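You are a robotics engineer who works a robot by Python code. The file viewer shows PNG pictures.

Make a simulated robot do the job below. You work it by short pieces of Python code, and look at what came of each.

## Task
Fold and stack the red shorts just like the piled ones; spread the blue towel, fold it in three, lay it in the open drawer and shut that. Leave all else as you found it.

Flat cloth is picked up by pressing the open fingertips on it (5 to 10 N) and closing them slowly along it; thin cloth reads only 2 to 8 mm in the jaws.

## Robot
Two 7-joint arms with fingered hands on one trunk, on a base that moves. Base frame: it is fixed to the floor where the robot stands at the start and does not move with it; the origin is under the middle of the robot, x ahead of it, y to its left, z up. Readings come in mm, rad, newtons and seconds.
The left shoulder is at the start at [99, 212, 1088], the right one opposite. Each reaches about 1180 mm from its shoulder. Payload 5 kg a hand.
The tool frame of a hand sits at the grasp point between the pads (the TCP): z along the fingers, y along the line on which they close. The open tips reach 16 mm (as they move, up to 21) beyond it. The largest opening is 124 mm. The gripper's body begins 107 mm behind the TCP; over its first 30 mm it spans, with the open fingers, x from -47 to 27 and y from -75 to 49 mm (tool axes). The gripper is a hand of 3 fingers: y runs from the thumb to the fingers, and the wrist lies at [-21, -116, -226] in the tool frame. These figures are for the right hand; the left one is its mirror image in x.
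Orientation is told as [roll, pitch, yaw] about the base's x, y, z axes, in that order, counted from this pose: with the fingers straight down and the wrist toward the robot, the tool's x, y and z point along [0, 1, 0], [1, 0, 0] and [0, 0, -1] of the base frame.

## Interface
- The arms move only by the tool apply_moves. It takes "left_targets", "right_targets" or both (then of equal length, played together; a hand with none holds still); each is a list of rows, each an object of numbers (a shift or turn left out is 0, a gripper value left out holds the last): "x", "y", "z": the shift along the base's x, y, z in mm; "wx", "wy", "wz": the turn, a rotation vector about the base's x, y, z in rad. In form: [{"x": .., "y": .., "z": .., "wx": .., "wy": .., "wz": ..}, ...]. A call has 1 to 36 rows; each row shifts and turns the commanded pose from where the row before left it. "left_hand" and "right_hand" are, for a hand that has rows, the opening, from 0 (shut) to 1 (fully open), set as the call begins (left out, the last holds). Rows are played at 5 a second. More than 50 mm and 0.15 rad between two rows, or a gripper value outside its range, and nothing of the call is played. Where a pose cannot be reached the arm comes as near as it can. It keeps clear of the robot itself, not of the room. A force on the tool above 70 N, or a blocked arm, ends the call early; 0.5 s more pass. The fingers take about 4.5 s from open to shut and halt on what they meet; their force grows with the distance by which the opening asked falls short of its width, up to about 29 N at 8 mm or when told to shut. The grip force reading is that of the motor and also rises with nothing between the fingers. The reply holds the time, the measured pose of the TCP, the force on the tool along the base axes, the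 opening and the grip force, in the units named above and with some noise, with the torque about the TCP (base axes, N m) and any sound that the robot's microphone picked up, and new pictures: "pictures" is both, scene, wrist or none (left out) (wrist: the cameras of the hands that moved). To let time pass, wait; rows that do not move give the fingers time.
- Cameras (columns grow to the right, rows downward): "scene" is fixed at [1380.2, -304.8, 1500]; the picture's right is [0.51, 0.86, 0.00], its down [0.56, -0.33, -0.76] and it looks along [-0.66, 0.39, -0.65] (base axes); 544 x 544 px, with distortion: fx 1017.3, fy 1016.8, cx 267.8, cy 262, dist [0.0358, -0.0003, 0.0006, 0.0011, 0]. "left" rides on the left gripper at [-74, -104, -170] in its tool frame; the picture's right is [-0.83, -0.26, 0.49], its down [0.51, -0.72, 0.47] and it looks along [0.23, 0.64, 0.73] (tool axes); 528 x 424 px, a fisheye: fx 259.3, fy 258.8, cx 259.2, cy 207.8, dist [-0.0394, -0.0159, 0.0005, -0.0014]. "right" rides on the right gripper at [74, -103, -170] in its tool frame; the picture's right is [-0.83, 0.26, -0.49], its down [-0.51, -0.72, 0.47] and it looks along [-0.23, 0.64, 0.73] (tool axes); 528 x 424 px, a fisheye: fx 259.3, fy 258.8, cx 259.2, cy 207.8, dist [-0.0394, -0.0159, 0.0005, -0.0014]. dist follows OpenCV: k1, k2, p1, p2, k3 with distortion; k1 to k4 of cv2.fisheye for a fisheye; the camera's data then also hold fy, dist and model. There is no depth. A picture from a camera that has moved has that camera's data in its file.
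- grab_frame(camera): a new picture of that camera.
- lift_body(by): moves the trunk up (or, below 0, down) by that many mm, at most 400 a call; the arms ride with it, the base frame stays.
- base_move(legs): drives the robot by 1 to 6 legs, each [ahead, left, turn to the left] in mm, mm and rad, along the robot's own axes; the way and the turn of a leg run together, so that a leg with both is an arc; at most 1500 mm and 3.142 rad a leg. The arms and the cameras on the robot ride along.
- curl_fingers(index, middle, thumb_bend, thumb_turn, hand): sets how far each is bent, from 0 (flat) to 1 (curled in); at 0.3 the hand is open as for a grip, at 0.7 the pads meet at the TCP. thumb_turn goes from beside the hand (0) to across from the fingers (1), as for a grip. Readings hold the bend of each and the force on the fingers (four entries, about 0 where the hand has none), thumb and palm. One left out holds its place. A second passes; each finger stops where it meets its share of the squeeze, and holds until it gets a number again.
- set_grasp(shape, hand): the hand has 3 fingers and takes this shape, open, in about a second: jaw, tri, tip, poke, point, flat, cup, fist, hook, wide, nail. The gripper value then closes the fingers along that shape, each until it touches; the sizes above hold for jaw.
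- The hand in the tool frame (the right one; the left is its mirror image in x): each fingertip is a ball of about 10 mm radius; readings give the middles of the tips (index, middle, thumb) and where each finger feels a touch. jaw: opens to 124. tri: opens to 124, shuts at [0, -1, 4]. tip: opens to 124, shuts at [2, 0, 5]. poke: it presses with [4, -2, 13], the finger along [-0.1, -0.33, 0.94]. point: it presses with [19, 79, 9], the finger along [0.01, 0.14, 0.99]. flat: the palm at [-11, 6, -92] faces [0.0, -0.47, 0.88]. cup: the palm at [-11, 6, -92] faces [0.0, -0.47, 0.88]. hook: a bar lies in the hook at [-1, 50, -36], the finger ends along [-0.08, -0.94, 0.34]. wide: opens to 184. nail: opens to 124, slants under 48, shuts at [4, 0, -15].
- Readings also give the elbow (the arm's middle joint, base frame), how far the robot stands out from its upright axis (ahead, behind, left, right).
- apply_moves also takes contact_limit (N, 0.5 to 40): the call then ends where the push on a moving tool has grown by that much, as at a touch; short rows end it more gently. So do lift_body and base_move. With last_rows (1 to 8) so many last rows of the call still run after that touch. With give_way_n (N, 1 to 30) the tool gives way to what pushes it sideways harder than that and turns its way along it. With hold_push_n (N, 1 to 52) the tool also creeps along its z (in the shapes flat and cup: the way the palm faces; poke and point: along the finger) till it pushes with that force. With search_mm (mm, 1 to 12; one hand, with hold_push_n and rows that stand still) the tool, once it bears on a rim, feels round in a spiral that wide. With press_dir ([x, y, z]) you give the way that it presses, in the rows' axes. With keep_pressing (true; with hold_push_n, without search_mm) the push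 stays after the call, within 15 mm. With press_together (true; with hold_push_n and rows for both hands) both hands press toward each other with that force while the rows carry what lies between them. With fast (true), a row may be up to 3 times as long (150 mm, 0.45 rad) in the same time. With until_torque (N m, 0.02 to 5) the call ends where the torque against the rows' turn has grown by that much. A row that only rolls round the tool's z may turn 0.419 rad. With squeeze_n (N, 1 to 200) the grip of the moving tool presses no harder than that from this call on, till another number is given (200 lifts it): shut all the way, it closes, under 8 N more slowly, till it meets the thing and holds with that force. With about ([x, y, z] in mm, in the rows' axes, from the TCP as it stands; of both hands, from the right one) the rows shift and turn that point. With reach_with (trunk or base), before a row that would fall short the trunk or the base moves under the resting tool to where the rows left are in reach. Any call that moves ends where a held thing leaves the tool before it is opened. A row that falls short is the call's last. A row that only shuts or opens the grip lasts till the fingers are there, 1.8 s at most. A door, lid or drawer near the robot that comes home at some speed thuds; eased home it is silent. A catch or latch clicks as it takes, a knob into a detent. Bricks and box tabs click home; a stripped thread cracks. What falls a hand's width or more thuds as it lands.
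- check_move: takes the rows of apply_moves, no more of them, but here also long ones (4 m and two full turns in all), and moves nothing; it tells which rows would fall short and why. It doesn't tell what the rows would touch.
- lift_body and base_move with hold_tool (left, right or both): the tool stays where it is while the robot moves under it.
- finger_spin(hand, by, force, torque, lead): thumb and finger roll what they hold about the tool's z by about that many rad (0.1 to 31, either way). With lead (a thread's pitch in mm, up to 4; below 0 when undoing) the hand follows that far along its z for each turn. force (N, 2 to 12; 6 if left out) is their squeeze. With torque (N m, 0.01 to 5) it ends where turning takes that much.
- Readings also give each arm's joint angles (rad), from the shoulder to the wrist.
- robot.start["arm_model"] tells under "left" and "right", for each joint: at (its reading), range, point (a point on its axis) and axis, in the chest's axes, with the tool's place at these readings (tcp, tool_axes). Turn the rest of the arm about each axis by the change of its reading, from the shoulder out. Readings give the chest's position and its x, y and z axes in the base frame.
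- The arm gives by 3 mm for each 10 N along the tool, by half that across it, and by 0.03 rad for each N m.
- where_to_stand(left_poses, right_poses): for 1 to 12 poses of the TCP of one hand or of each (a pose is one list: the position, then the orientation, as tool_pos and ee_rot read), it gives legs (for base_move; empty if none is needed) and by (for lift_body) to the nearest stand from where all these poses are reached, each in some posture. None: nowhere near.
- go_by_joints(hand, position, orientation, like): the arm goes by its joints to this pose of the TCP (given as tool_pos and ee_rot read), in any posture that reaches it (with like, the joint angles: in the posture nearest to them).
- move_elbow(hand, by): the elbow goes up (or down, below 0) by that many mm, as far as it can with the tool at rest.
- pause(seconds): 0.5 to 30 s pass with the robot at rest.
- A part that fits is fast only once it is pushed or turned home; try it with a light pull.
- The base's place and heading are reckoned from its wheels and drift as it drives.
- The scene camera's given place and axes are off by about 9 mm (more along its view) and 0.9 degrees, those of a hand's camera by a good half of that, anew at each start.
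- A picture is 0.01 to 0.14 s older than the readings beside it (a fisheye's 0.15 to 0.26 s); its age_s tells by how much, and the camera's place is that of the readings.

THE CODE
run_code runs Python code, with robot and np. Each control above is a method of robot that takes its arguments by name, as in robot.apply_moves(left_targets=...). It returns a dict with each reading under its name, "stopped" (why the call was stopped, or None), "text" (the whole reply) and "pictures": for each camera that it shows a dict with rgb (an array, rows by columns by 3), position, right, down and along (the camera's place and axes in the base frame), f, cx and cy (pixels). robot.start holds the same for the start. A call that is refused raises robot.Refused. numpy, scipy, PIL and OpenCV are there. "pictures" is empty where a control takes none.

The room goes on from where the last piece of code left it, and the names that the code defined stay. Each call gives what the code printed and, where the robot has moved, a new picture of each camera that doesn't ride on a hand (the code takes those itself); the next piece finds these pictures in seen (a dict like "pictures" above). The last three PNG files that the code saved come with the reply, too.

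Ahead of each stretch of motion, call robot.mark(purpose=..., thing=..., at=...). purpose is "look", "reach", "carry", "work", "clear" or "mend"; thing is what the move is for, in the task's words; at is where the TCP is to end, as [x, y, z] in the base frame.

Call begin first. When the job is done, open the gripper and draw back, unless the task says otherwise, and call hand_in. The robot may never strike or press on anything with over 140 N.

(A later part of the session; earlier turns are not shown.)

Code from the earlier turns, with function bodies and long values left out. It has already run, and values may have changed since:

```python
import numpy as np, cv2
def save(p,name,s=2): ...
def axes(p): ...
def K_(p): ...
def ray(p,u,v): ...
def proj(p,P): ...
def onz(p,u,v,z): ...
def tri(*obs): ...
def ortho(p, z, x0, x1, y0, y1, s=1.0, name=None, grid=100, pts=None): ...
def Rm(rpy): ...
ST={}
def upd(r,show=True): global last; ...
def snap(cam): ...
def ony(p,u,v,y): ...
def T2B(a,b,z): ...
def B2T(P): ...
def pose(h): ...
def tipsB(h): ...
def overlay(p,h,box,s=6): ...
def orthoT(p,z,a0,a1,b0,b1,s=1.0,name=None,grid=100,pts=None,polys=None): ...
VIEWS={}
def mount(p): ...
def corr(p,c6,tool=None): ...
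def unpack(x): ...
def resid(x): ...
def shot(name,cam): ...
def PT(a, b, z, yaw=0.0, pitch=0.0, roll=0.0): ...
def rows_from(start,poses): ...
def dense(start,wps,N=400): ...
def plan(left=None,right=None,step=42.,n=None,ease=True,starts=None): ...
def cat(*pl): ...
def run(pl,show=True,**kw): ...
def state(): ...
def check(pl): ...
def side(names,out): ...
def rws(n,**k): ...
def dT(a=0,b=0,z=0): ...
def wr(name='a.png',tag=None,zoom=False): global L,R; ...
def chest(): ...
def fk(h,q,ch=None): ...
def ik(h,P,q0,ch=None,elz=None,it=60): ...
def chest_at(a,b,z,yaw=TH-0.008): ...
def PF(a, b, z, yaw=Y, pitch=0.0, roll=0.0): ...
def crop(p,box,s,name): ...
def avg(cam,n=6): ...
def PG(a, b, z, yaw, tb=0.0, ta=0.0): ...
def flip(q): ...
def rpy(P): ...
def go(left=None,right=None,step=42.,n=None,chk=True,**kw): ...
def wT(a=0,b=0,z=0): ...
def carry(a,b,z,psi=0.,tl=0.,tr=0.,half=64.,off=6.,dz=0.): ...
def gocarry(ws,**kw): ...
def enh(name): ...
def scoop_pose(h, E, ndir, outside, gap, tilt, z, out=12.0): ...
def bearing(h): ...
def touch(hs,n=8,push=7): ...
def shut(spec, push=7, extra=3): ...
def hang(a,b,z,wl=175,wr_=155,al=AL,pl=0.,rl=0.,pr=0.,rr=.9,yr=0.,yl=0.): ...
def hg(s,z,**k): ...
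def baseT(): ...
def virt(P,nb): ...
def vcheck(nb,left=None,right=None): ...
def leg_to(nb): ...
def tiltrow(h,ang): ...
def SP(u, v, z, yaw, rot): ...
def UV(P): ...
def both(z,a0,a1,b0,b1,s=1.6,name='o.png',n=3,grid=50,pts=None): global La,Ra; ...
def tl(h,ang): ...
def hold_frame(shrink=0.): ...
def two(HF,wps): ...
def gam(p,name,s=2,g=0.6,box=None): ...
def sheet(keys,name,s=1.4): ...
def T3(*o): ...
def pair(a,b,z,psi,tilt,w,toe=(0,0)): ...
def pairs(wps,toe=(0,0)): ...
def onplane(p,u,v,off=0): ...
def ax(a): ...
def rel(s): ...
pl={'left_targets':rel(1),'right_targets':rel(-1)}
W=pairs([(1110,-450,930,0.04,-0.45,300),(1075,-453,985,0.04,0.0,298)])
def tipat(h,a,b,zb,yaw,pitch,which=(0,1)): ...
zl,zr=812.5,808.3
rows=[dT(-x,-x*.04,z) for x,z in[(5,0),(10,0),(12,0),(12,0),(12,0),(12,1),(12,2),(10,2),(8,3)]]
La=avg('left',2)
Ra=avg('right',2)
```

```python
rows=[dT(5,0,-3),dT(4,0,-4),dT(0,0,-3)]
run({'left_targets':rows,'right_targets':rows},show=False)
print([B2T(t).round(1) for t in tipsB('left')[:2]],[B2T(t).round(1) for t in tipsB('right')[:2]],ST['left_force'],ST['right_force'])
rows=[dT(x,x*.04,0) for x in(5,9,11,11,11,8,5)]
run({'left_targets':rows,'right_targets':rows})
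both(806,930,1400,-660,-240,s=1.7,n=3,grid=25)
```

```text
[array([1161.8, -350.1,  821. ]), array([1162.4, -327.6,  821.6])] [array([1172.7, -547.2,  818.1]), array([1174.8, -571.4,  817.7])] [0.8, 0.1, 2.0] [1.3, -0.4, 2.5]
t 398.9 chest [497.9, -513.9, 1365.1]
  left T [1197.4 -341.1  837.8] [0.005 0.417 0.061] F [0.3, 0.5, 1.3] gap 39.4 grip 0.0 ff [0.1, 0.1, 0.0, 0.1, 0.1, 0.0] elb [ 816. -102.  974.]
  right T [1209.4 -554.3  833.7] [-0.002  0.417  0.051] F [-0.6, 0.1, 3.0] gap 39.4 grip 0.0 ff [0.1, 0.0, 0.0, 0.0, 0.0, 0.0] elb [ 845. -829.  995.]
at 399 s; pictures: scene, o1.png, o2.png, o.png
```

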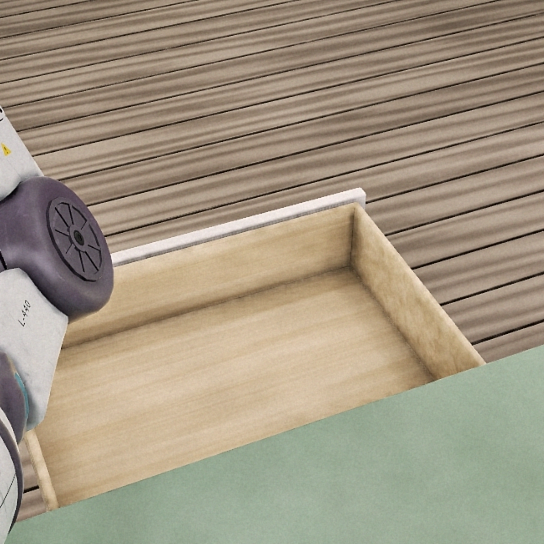

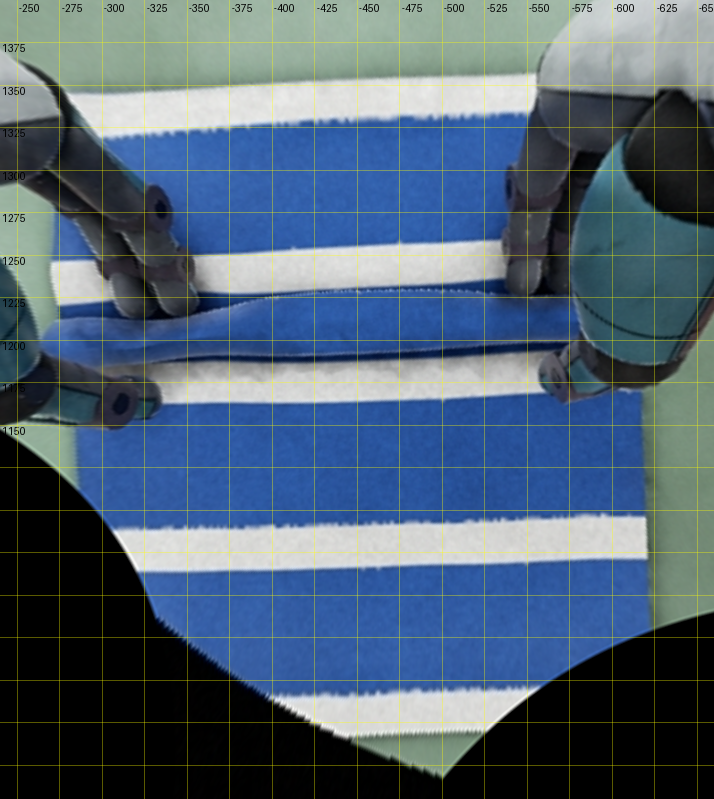

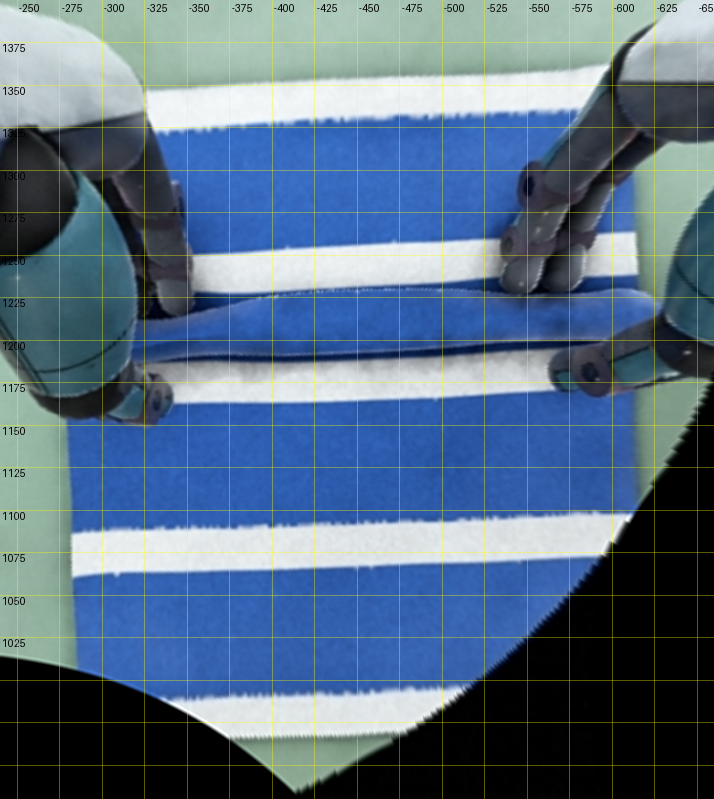

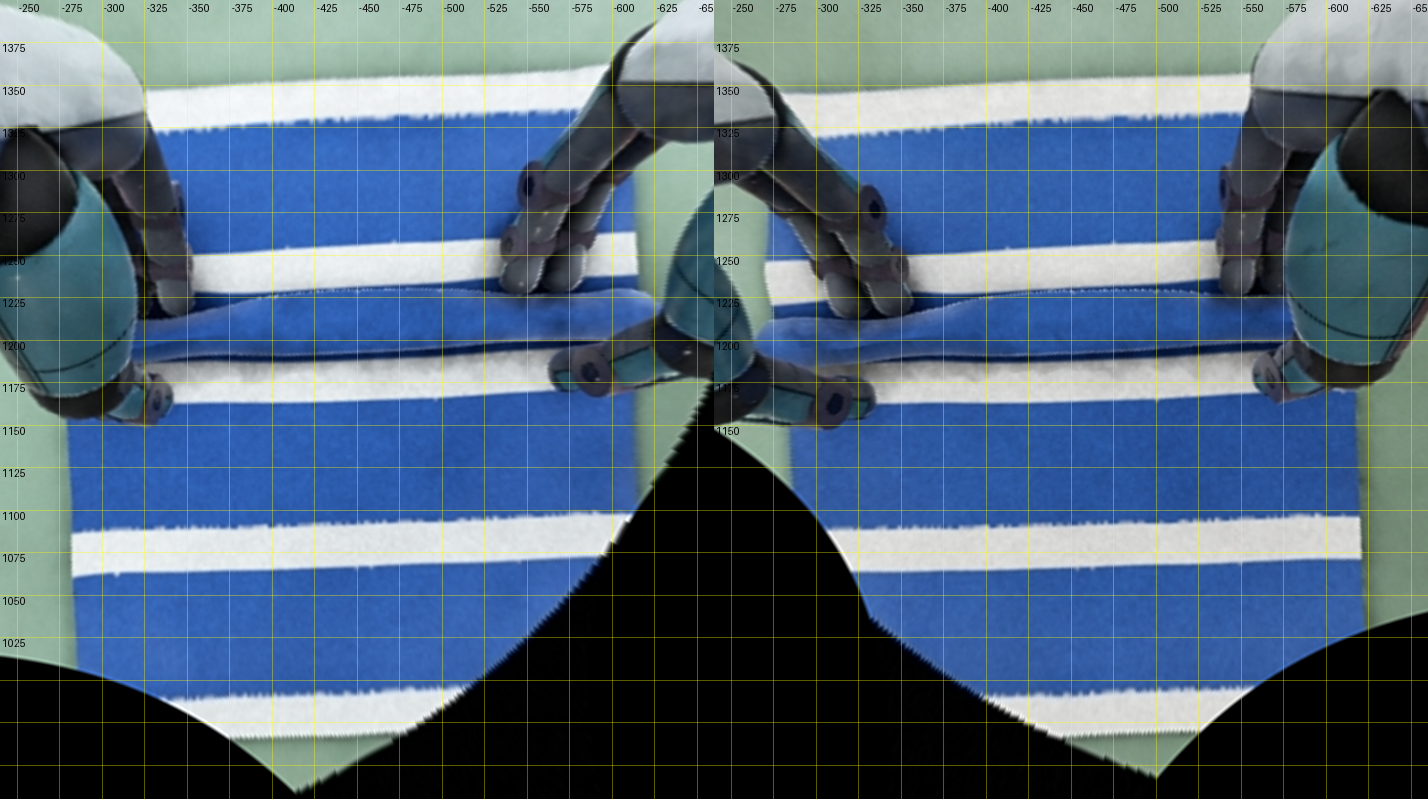

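```python
rows=[dT(0,0,4),dT(0,0,3.5)]+[dT(-x,-x*.04,z) for x,z in[(5,0),(8,0),(10,0),(10,0),(10,0),(10,1),(8,1),(5,1)]]
run({'left_targets':rows,'right_targets':rows})
both(806,930,1400,-660,-240,s=1.7,n=3,grid=25,name='o.png')
gam(Ra,'r.png',g=0.7); gam(La,'l.png',g=0.7)
```

```text
t 401.4 chest [498.8, -514.0, 1364.8]
  left T [1132.3 -343.4  847.3] [0.005 0.417 0.061] F [0.9, 0.3, -0.3] gap 39.0 grip 0.1 ff [0.0, 0.0, 0.0, 0.0, 0.0, 0.1] elb [775. -80. 958.]
  right T [1143.1 -556.7  843.7] [-0.002  0.417  0.051] F [0.6, -0.5, 0.1] gap 40.2 grip 0.1 ff [0.0, 0.0, 0.1, 0.0, 0.0, 0.0] elb [ 803. -855.  981.]
at 401 s; pictures: scene, o.png, r.png, l.png
```

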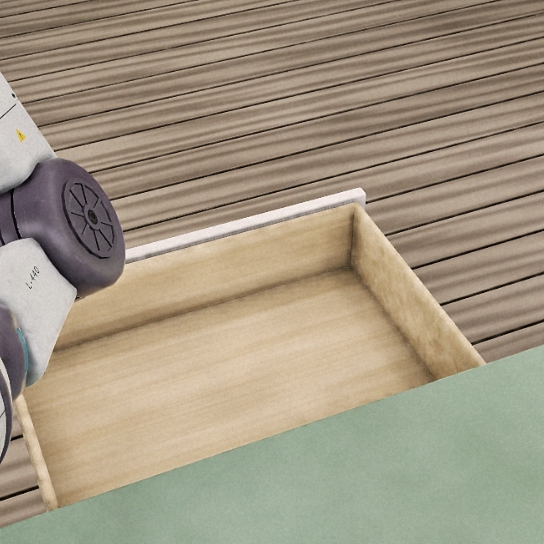

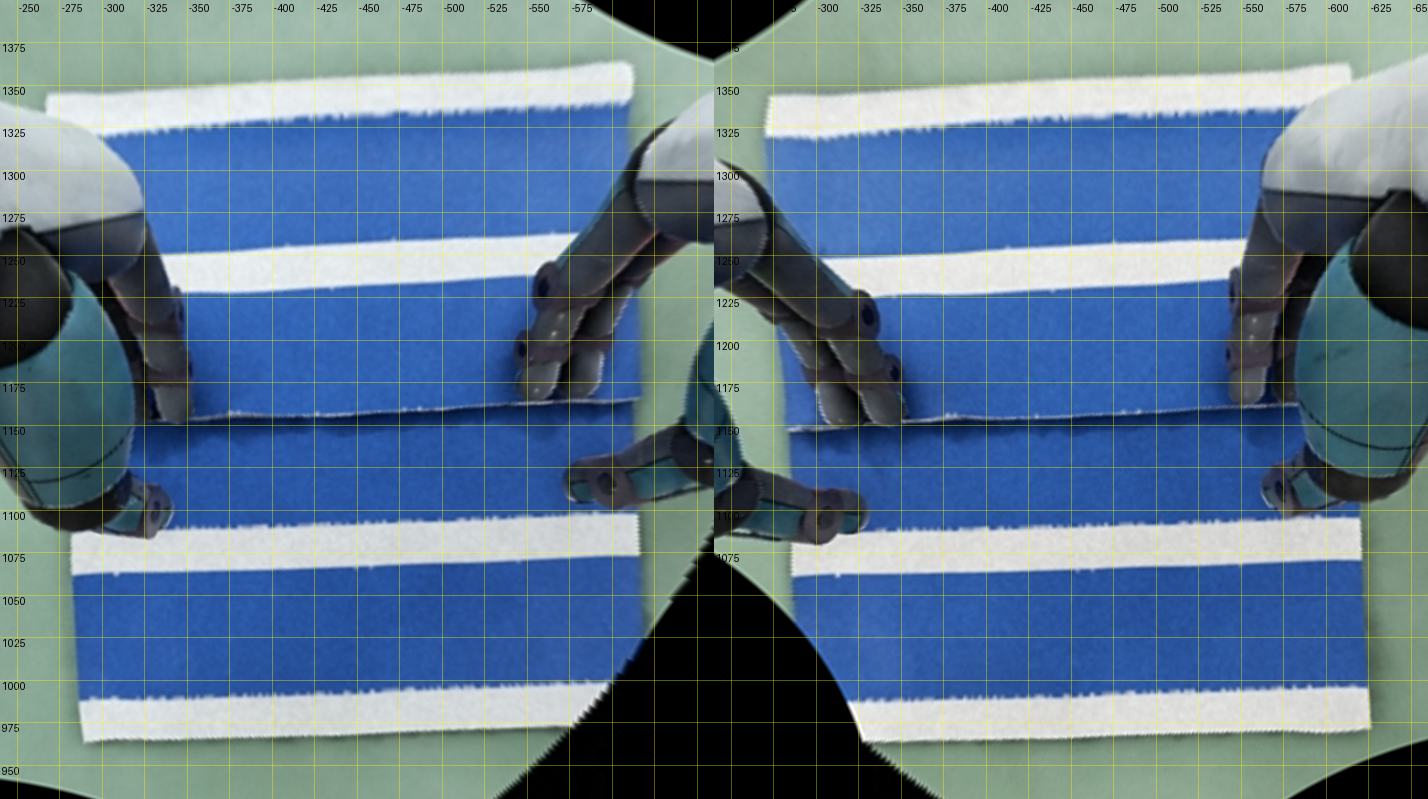

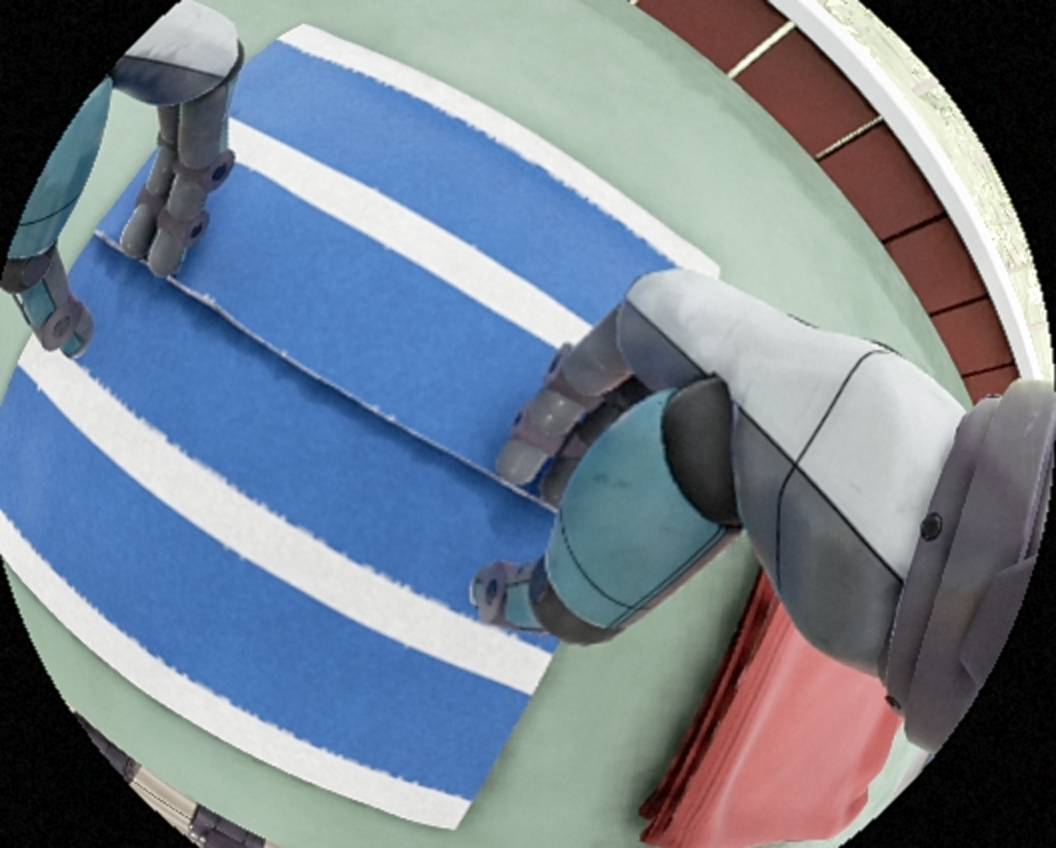

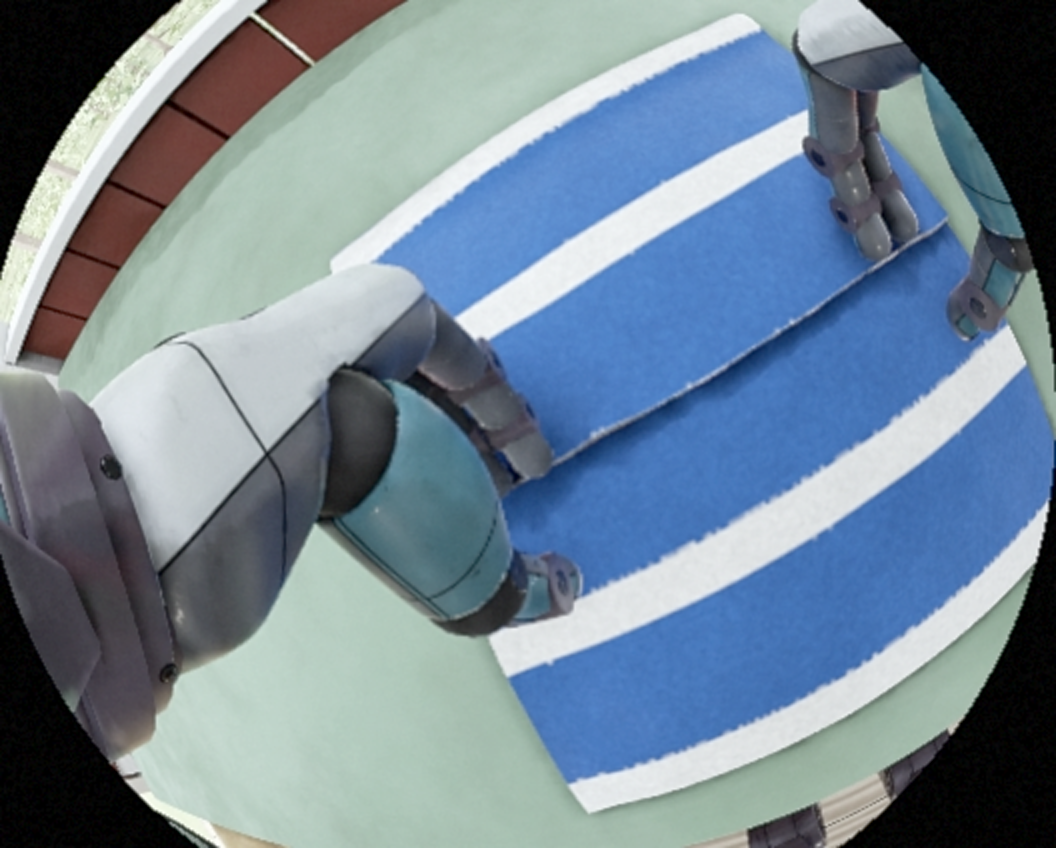

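```python
robot.mark(purpose='reach',thing='blue towel',at=T2B(986,-602,820).tolist())
Pl=scoop_pose('left',(964,-312),0.03-np.pi,'thumb',35,0.07,831,out=13); Pr=scoop_pose('right',(970.5,-602),0.03-np.pi,'thumb',35,0.07,827,out=13)
go(left=[PT(1090,-335,885,0.05,0.3),PT(995,-313,875,0.03,0.0),Pl],right=[PT(1100,-570,882,0.05,0.3),PT(1002,-600,872,0.03,0.0),Pr],left_hand=0.283,right_hand=0.283,show=False)
touch(['left','right'])
wr(zoom=True,name='z.png'); import os; os.remove('l.png'); os.remove('r.png')
```

```text
STOPPED stopped in row 4 (right hand): the force on the tool changed by as much as was asked; the commanded pose now lies on the row's line, as far along as the tool got
t 406.4 chest [497.4, -513.8, 1365.3]
  left T [ 977.9 -311.6  820.4] [ 0.004 -0.063  0.026] F [-0.1, 1.5, 8.3] gap 34.6 grip 0.0 ff [0.0, 0.1, 0.0, 0.0, 6.7, 0.1] elb [554.  27. 963.]
  right T [ 984.4 -601.2  820.5] [ 0.    -0.063  0.029] F [0.5, -0.4, 7.5] gap 34.7 grip 0.0 ff [0.0, 0.1, 0.0, 0.0, 6.5, 0.0] elb [ 588. -976.  998.]
bearing y {'left': -42, 'right': -40}
at 406 s; pictures: scene, z.png
```

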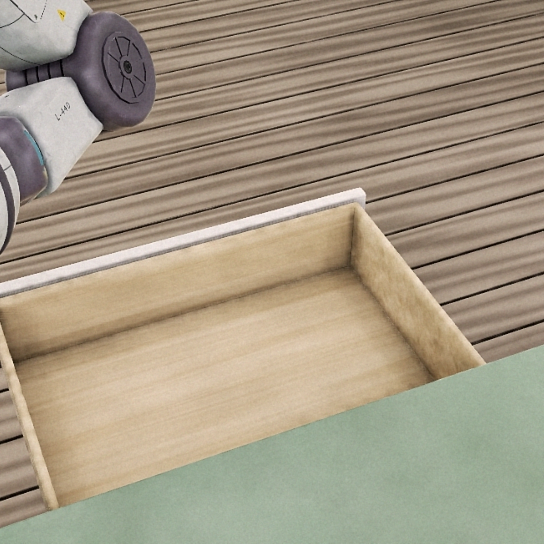

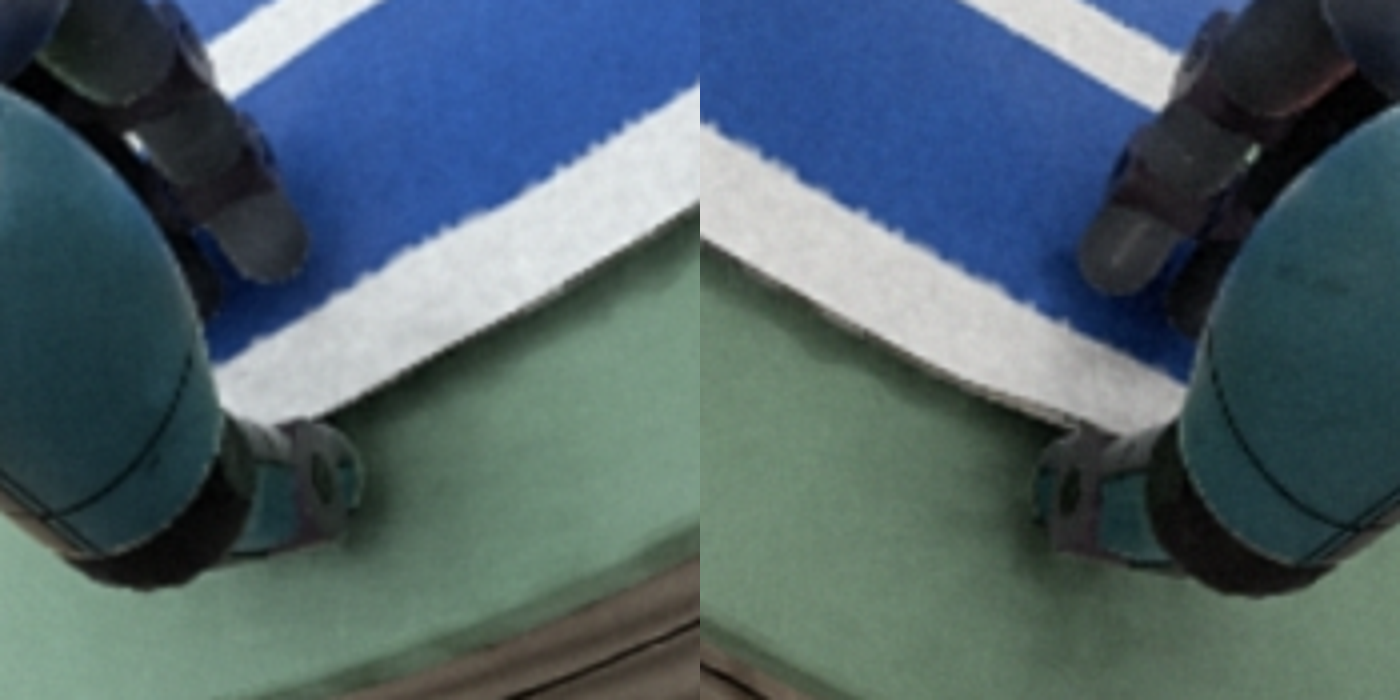

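```python
robot.mark(purpose='work',thing='blue towel',at=T2B(1330,-590,845).tolist())
run({'left_targets':[tl('left',0.012),dT(0)],'right_targets':[tl('right',0.012),dT(0)]},hold_push_n=7,show=False)
shut({'left':(0.03,10),'right':(0.03,10)},push=7)
HF,c0,psi0=hold_frame(0); print(c0,psi0)
W=two(HF,[(c0[0]+2,c0[1],850,psi0,0),(c0[0]+22,c0[1]+1,892,psi0,0.08)])
go(left=W['left'],right=W['right'],step=18)
wr(tag='u2')
```

```text
t 411.8 chest [496.9, -513.8, 1365.4]
  left T [ 987.9 -311.6  820.7] [ 0.    -0.056  0.024] F [-0.8, 1.3, 7.1] gap 0.0 grip 29.2 ff [0.0, 0.1, 0.0, 0.1, 0.1, 0.1] elb [562.  25. 961.]
  right T [ 994.3 -600.4  820.6] [ 0.005 -0.058  0.03 ] F [-1.5, -0.7, 8.1] gap 0.0 grip 29.2 ff [0.0, 0.0, 0.0, 0.1, 0.0, 0.0] elb [ 595. -973.  996.]
{'left': [[-8.3, 9.4, 5.5], [16.0, 6.7, 4.9], [-0.9, -10.7, 4.2]], 'right': [[7.6, 4.4, 4.9], [-15.5, 0.0, 4.7], [0.3, -16.7, 3.2]]}
[ 991.109 -456.022  820.65 ] 0.022015476644916335
t 414.3 chest [498.3, -514.0, 1365.5]
  left T [1010.1 -310.2  888.6] [0.002 0.026 0.025] F [0.8, 0.2, -0.2] gap 0.0 grip 29.0 ff [0.1, 0.0, 0.0, 0.0, 0.0, 0.1] elb [623.  16. 959.]
  right T [1016.8 -600.9  887.8] [-0.002  0.026  0.028] F [0.6, -0.3, 0.0] gap 0.0 grip 29.1 ff [0.1, 0.1, 0.0, 0.1, 0.1, 0.1] elb [ 650. -964.  994.]
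at 414 s; pictures: scene, l.png, r.png
```

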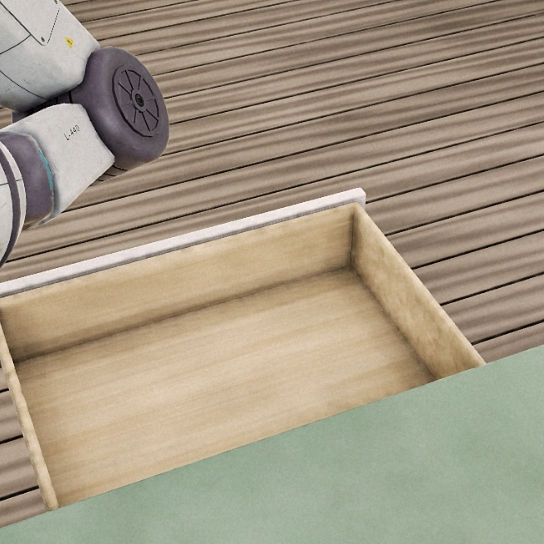

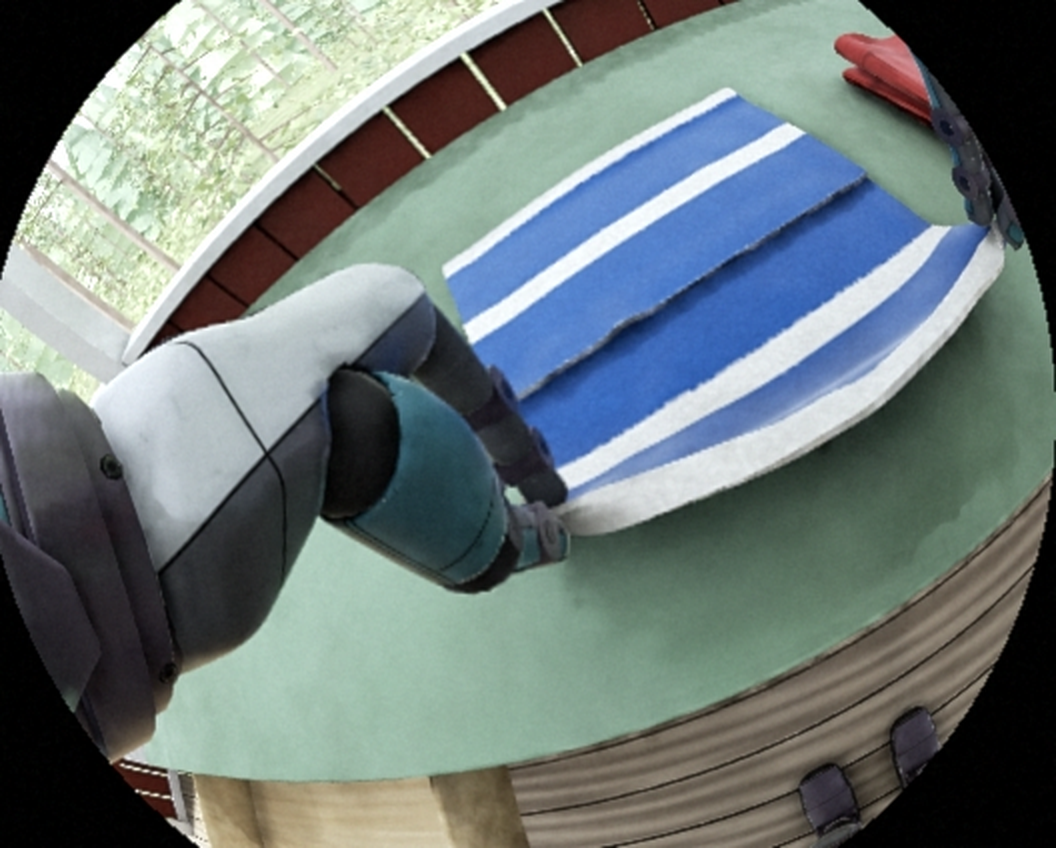

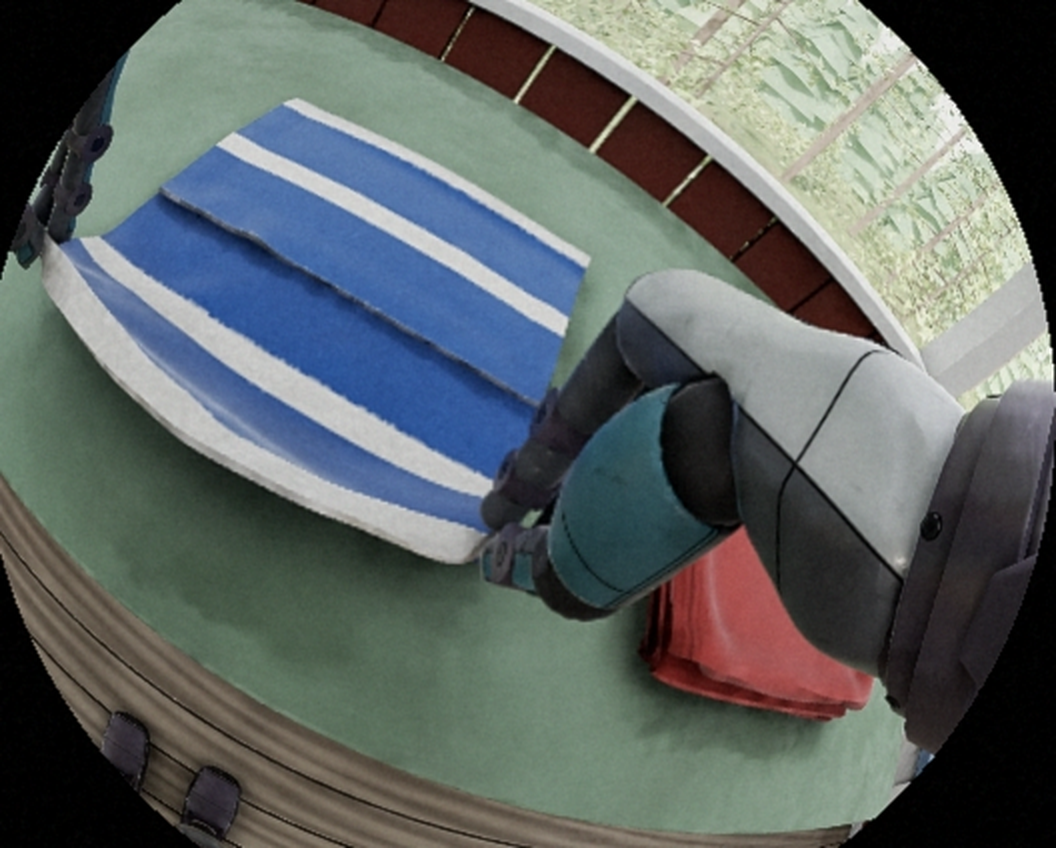

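```python
def ax(a): return -456+(a-991)*0.05
W=two(HF,[(1075,ax(1075),938,0.03,0.2),(1155,ax(1155),955,0.04,0.35),(1240,ax(1240),915,0.05,0.55),(1292,ax(1292),858,0.055,0.7)])
go(left=W['left'],right=W['right'],step=24)
both(808,1080,1420,-660,-230,s=1.6,n=3,grid=25); gam(Ra,'r.png',g=0.8); gam(La,'l.png',g=0.8)
```

```text
t 418.6 chest [498.0, -514.0, 1365.6]
  left T [1283.7 -296.9  857.2] [0.003 0.644 0.06 ] F [0.3, 0.0, -0.6] gap 0.0 grip 28.9 ff [0.0, 0.0, 0.0, 0.1, 0.0, 0.0] elb [ 910. -133. 1044.]
  right T [1299.8 -584.9  858.4] [0.016 0.64  0.065] F [0.9, -0.5, -0.1] gap 0.0 grip 28.9 ff [0.1, 0.0, 0.0, 0.0, 0.0, 0.0] elb [ 938. -779. 1062.]
at 419 s; pictures: scene, o.png, r.png, l.png
```

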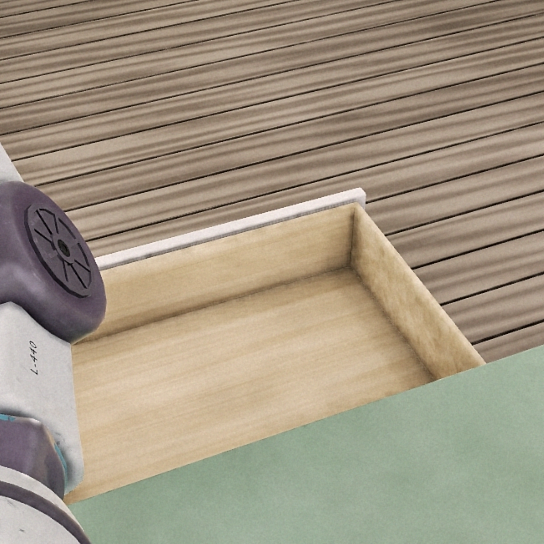

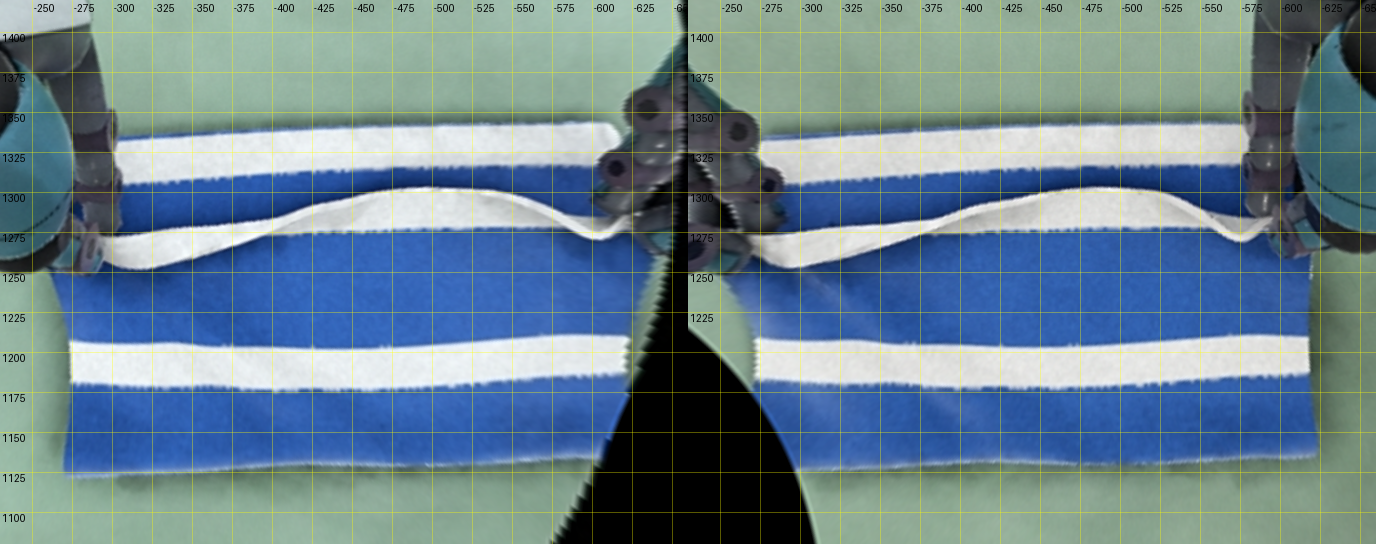

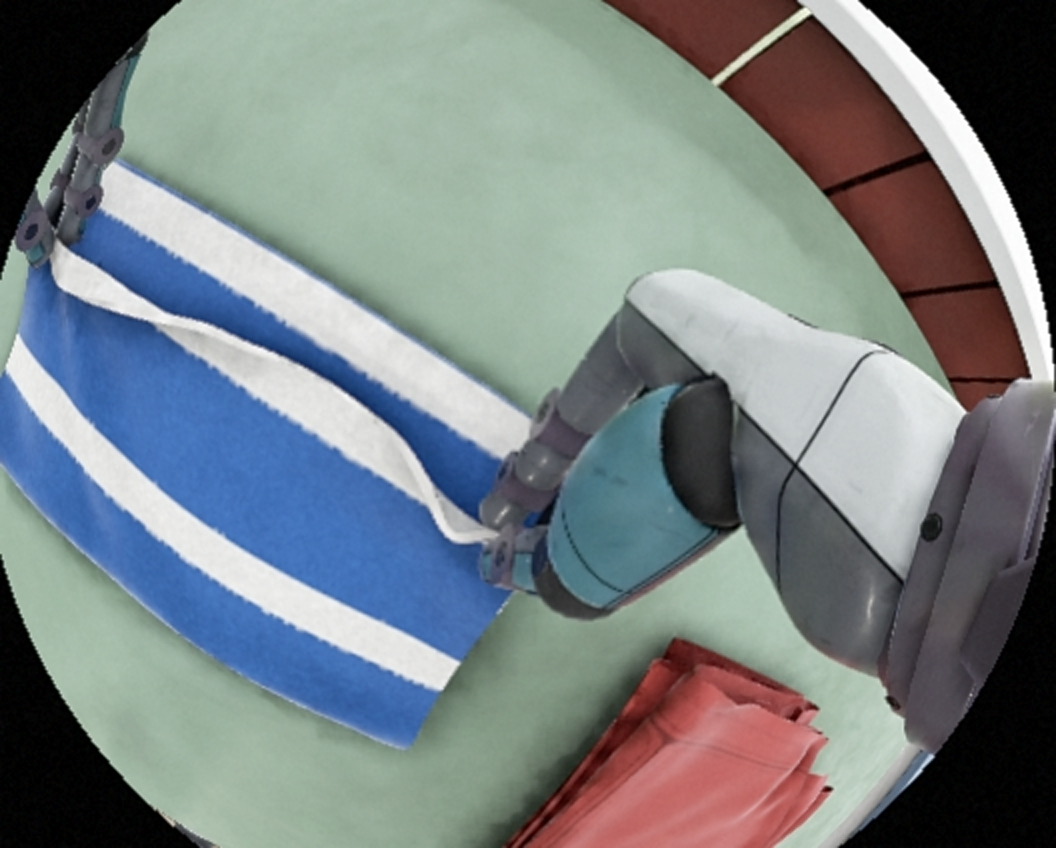

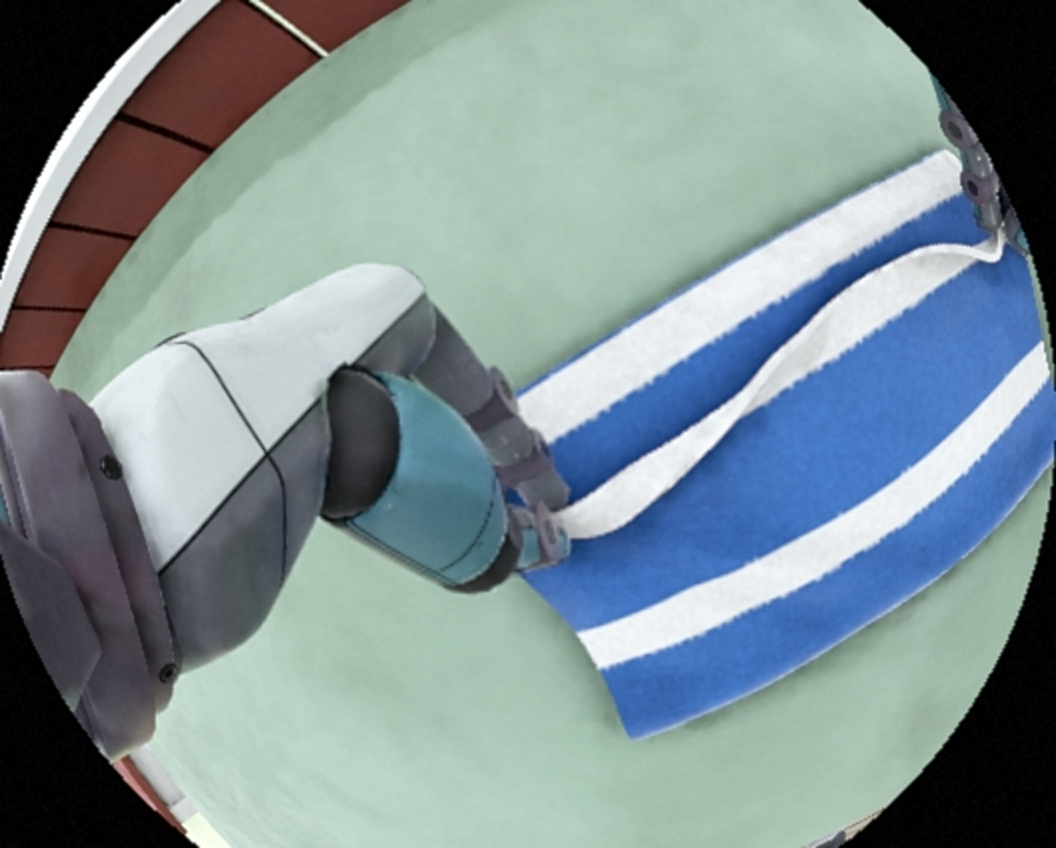

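```python
rl=[dT(a,a*.05+b,z) for a,b,z in[(4,0.5,-2),(7,0.5,-3),(7,0,-3),(4,0,-1)]]; rr=[dT(a,a*.05+b,z) for a,b,z in[(5,-.5,-2),(8,-.5,-3),(8,0,-3),(4,0,-2)]]
run({'left_targets':rl,'right_targets':rr},show=False)
robot.mark(purpose='clear',thing='blue towel',at=T2B(1350,-590,880).tolist())
def rel(s): return [dT(0,0,1),dT(0,0,1),dT(0,0,1),dT(0,0,0),dT(2,s*.5,0),dT(6,s*1,0),dT(10,s*1,0),dT(12,s*1,2),dT(8,0,8),dT(3,0,12)]
run({'left_targets':rel(1),'right_targets':rel(-1)},left_hand=0.22,right_hand=0.22,show=False)
W=pairs([(1335,-440,905,0.04,0.15,290)])
go(left=W['left'],right=W['right'],left_hand=0.36,right_hand=0.36)
both(810,1080,1420,-660,-230,s=1.6,n=3,grid=25); gam(Ra,'r.png',g=0.8); gam(La,'l.png',g=0.8)
```

```text
t 425.0 chest [498.5, -513.9, 1365.6]
  left T [1330.1 -295.4  904.8] [-0.002  0.152  0.042] F [1.0, 0.2, 0.0] gap 44.2 grip 0.0 ff [0.0, 0.0, 0.1, 0.0, 0.1, 0.0] elb [ 868.  -88. 1020.]
  right T [1340.8 -585.   904.4] [-0.002  0.152  0.044] F [0.8, -0.4, -0.1] gap 45.0 grip 0.0 ff [0.0, 0.0, 0.0, 0.0, 0.1, 0.0] elb [ 893. -832. 1039.]
at 425 s; pictures: scene, o.png, r.png, l.png
```

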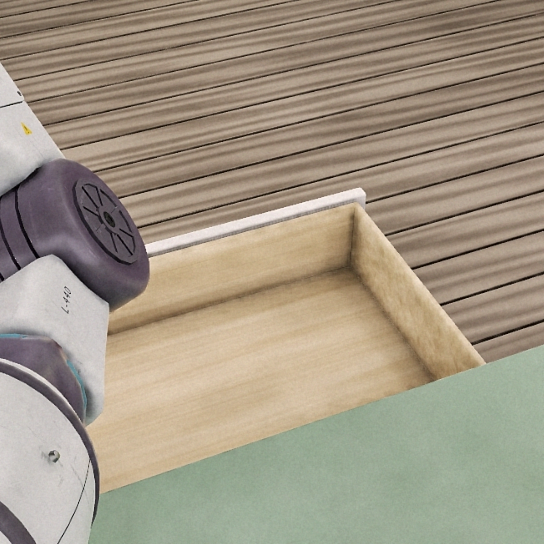

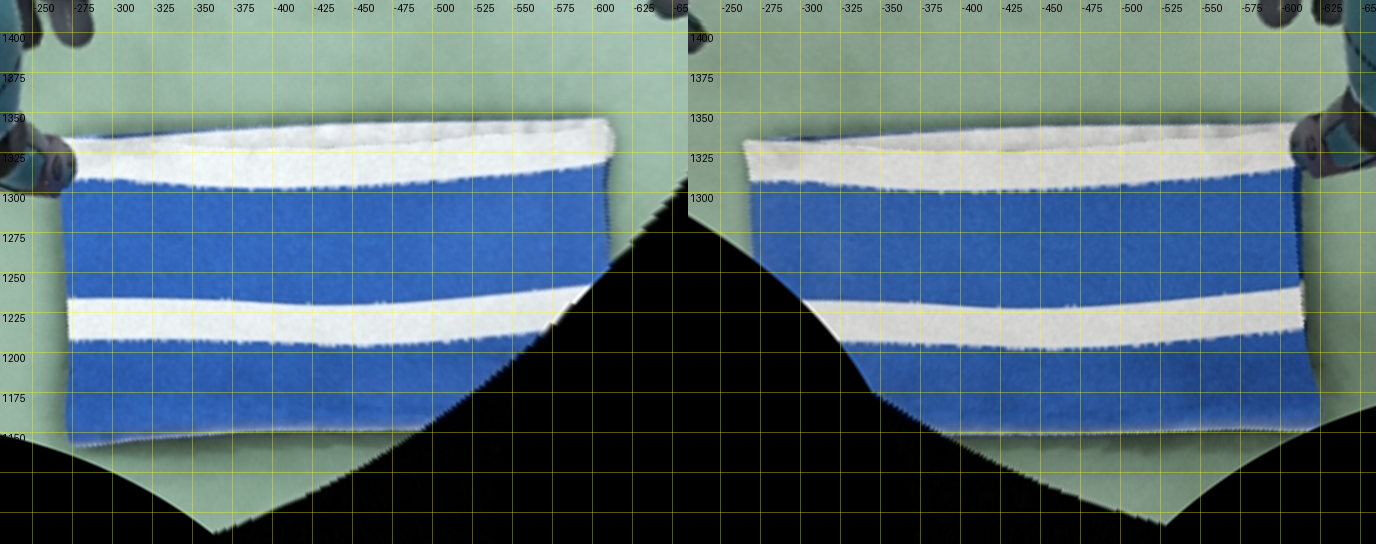

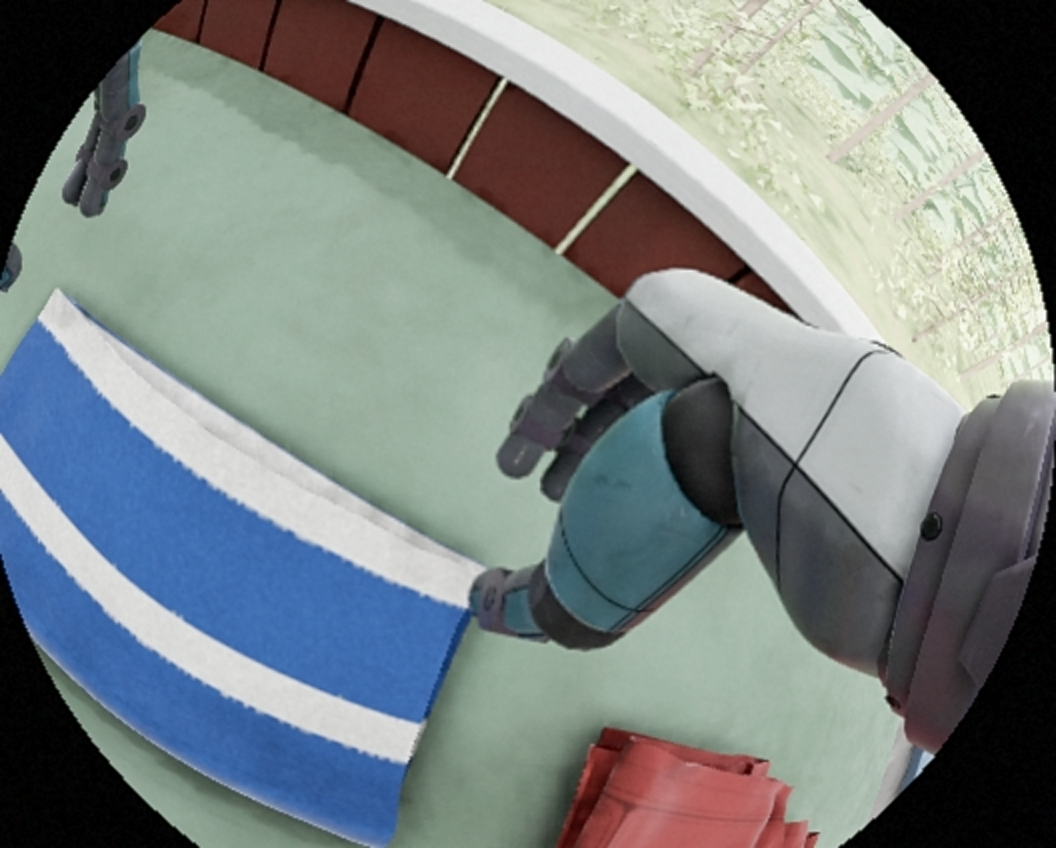

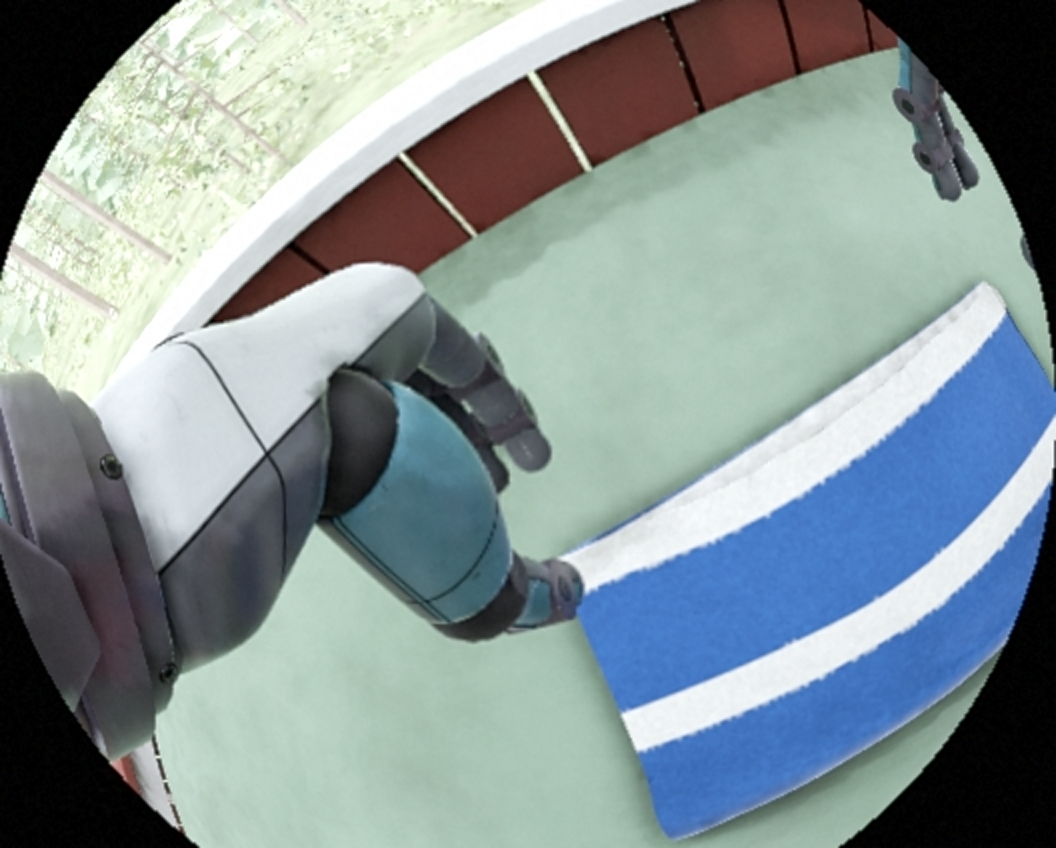

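```python
VIEWS['Lfold']=La; VIEWS['Rfold']=Ra
robot.mark(purpose='reach',thing='blue towel',at=T2B(1329,-575,822).tolist())
Pl=scoop_pose('left',(1335.5,-305),0.04,'fingers',37,0.09,835,out=13); Pr=scoop_pose('right',(1343.5,-575),0.02,'fingers',37,0.09,832,out=13)
go(left=[Pl],right=[Pr],left_hand=0.3,right_hand=0.3,n=5,show=False)
touch(['left','right'])
print(ST['left_finger forces'],ST['right_finger forces'])
wr(zoom=True,name='z.png'); os.remove('l.png'); os.remove('r.png')
```

```text
STOPPED stopped in row 5 (left hand): the force on the tool changed by as much as was asked; the commanded pose now lies on the row's line, as far along as the tool got
t 429.1 chest [497.5, -513.8, 1365.0]
  left T [1318.8 -305.3  824.5] [-0.002  0.096  0.04 ] F [1.7, 0.8, 6.1] gap 36.2 grip 0.1 ff [0.1, 0.0, 0.1, 0.0, 0.1, 0.0] elb [833. -95. 988.]
  right T [1328.1 -575.1  821.8] [0.002 0.092 0.014] F [1.7, -0.6, 6.1] gap 38.1 grip 0.0 ff [0.0, 0.0, 0.1, 0.1, 0.0, 0.0] elb [ 860. -828. 1006.]
bearing y {'left': -60, 'right': -61}
[0.1, 0.0, 0.1, 0.0, 0.1, 0.0] [0.0, 0.0, 0.1, 0.1, 0.0, 0.0]
at 429 s; pictures: scene, z.png
```

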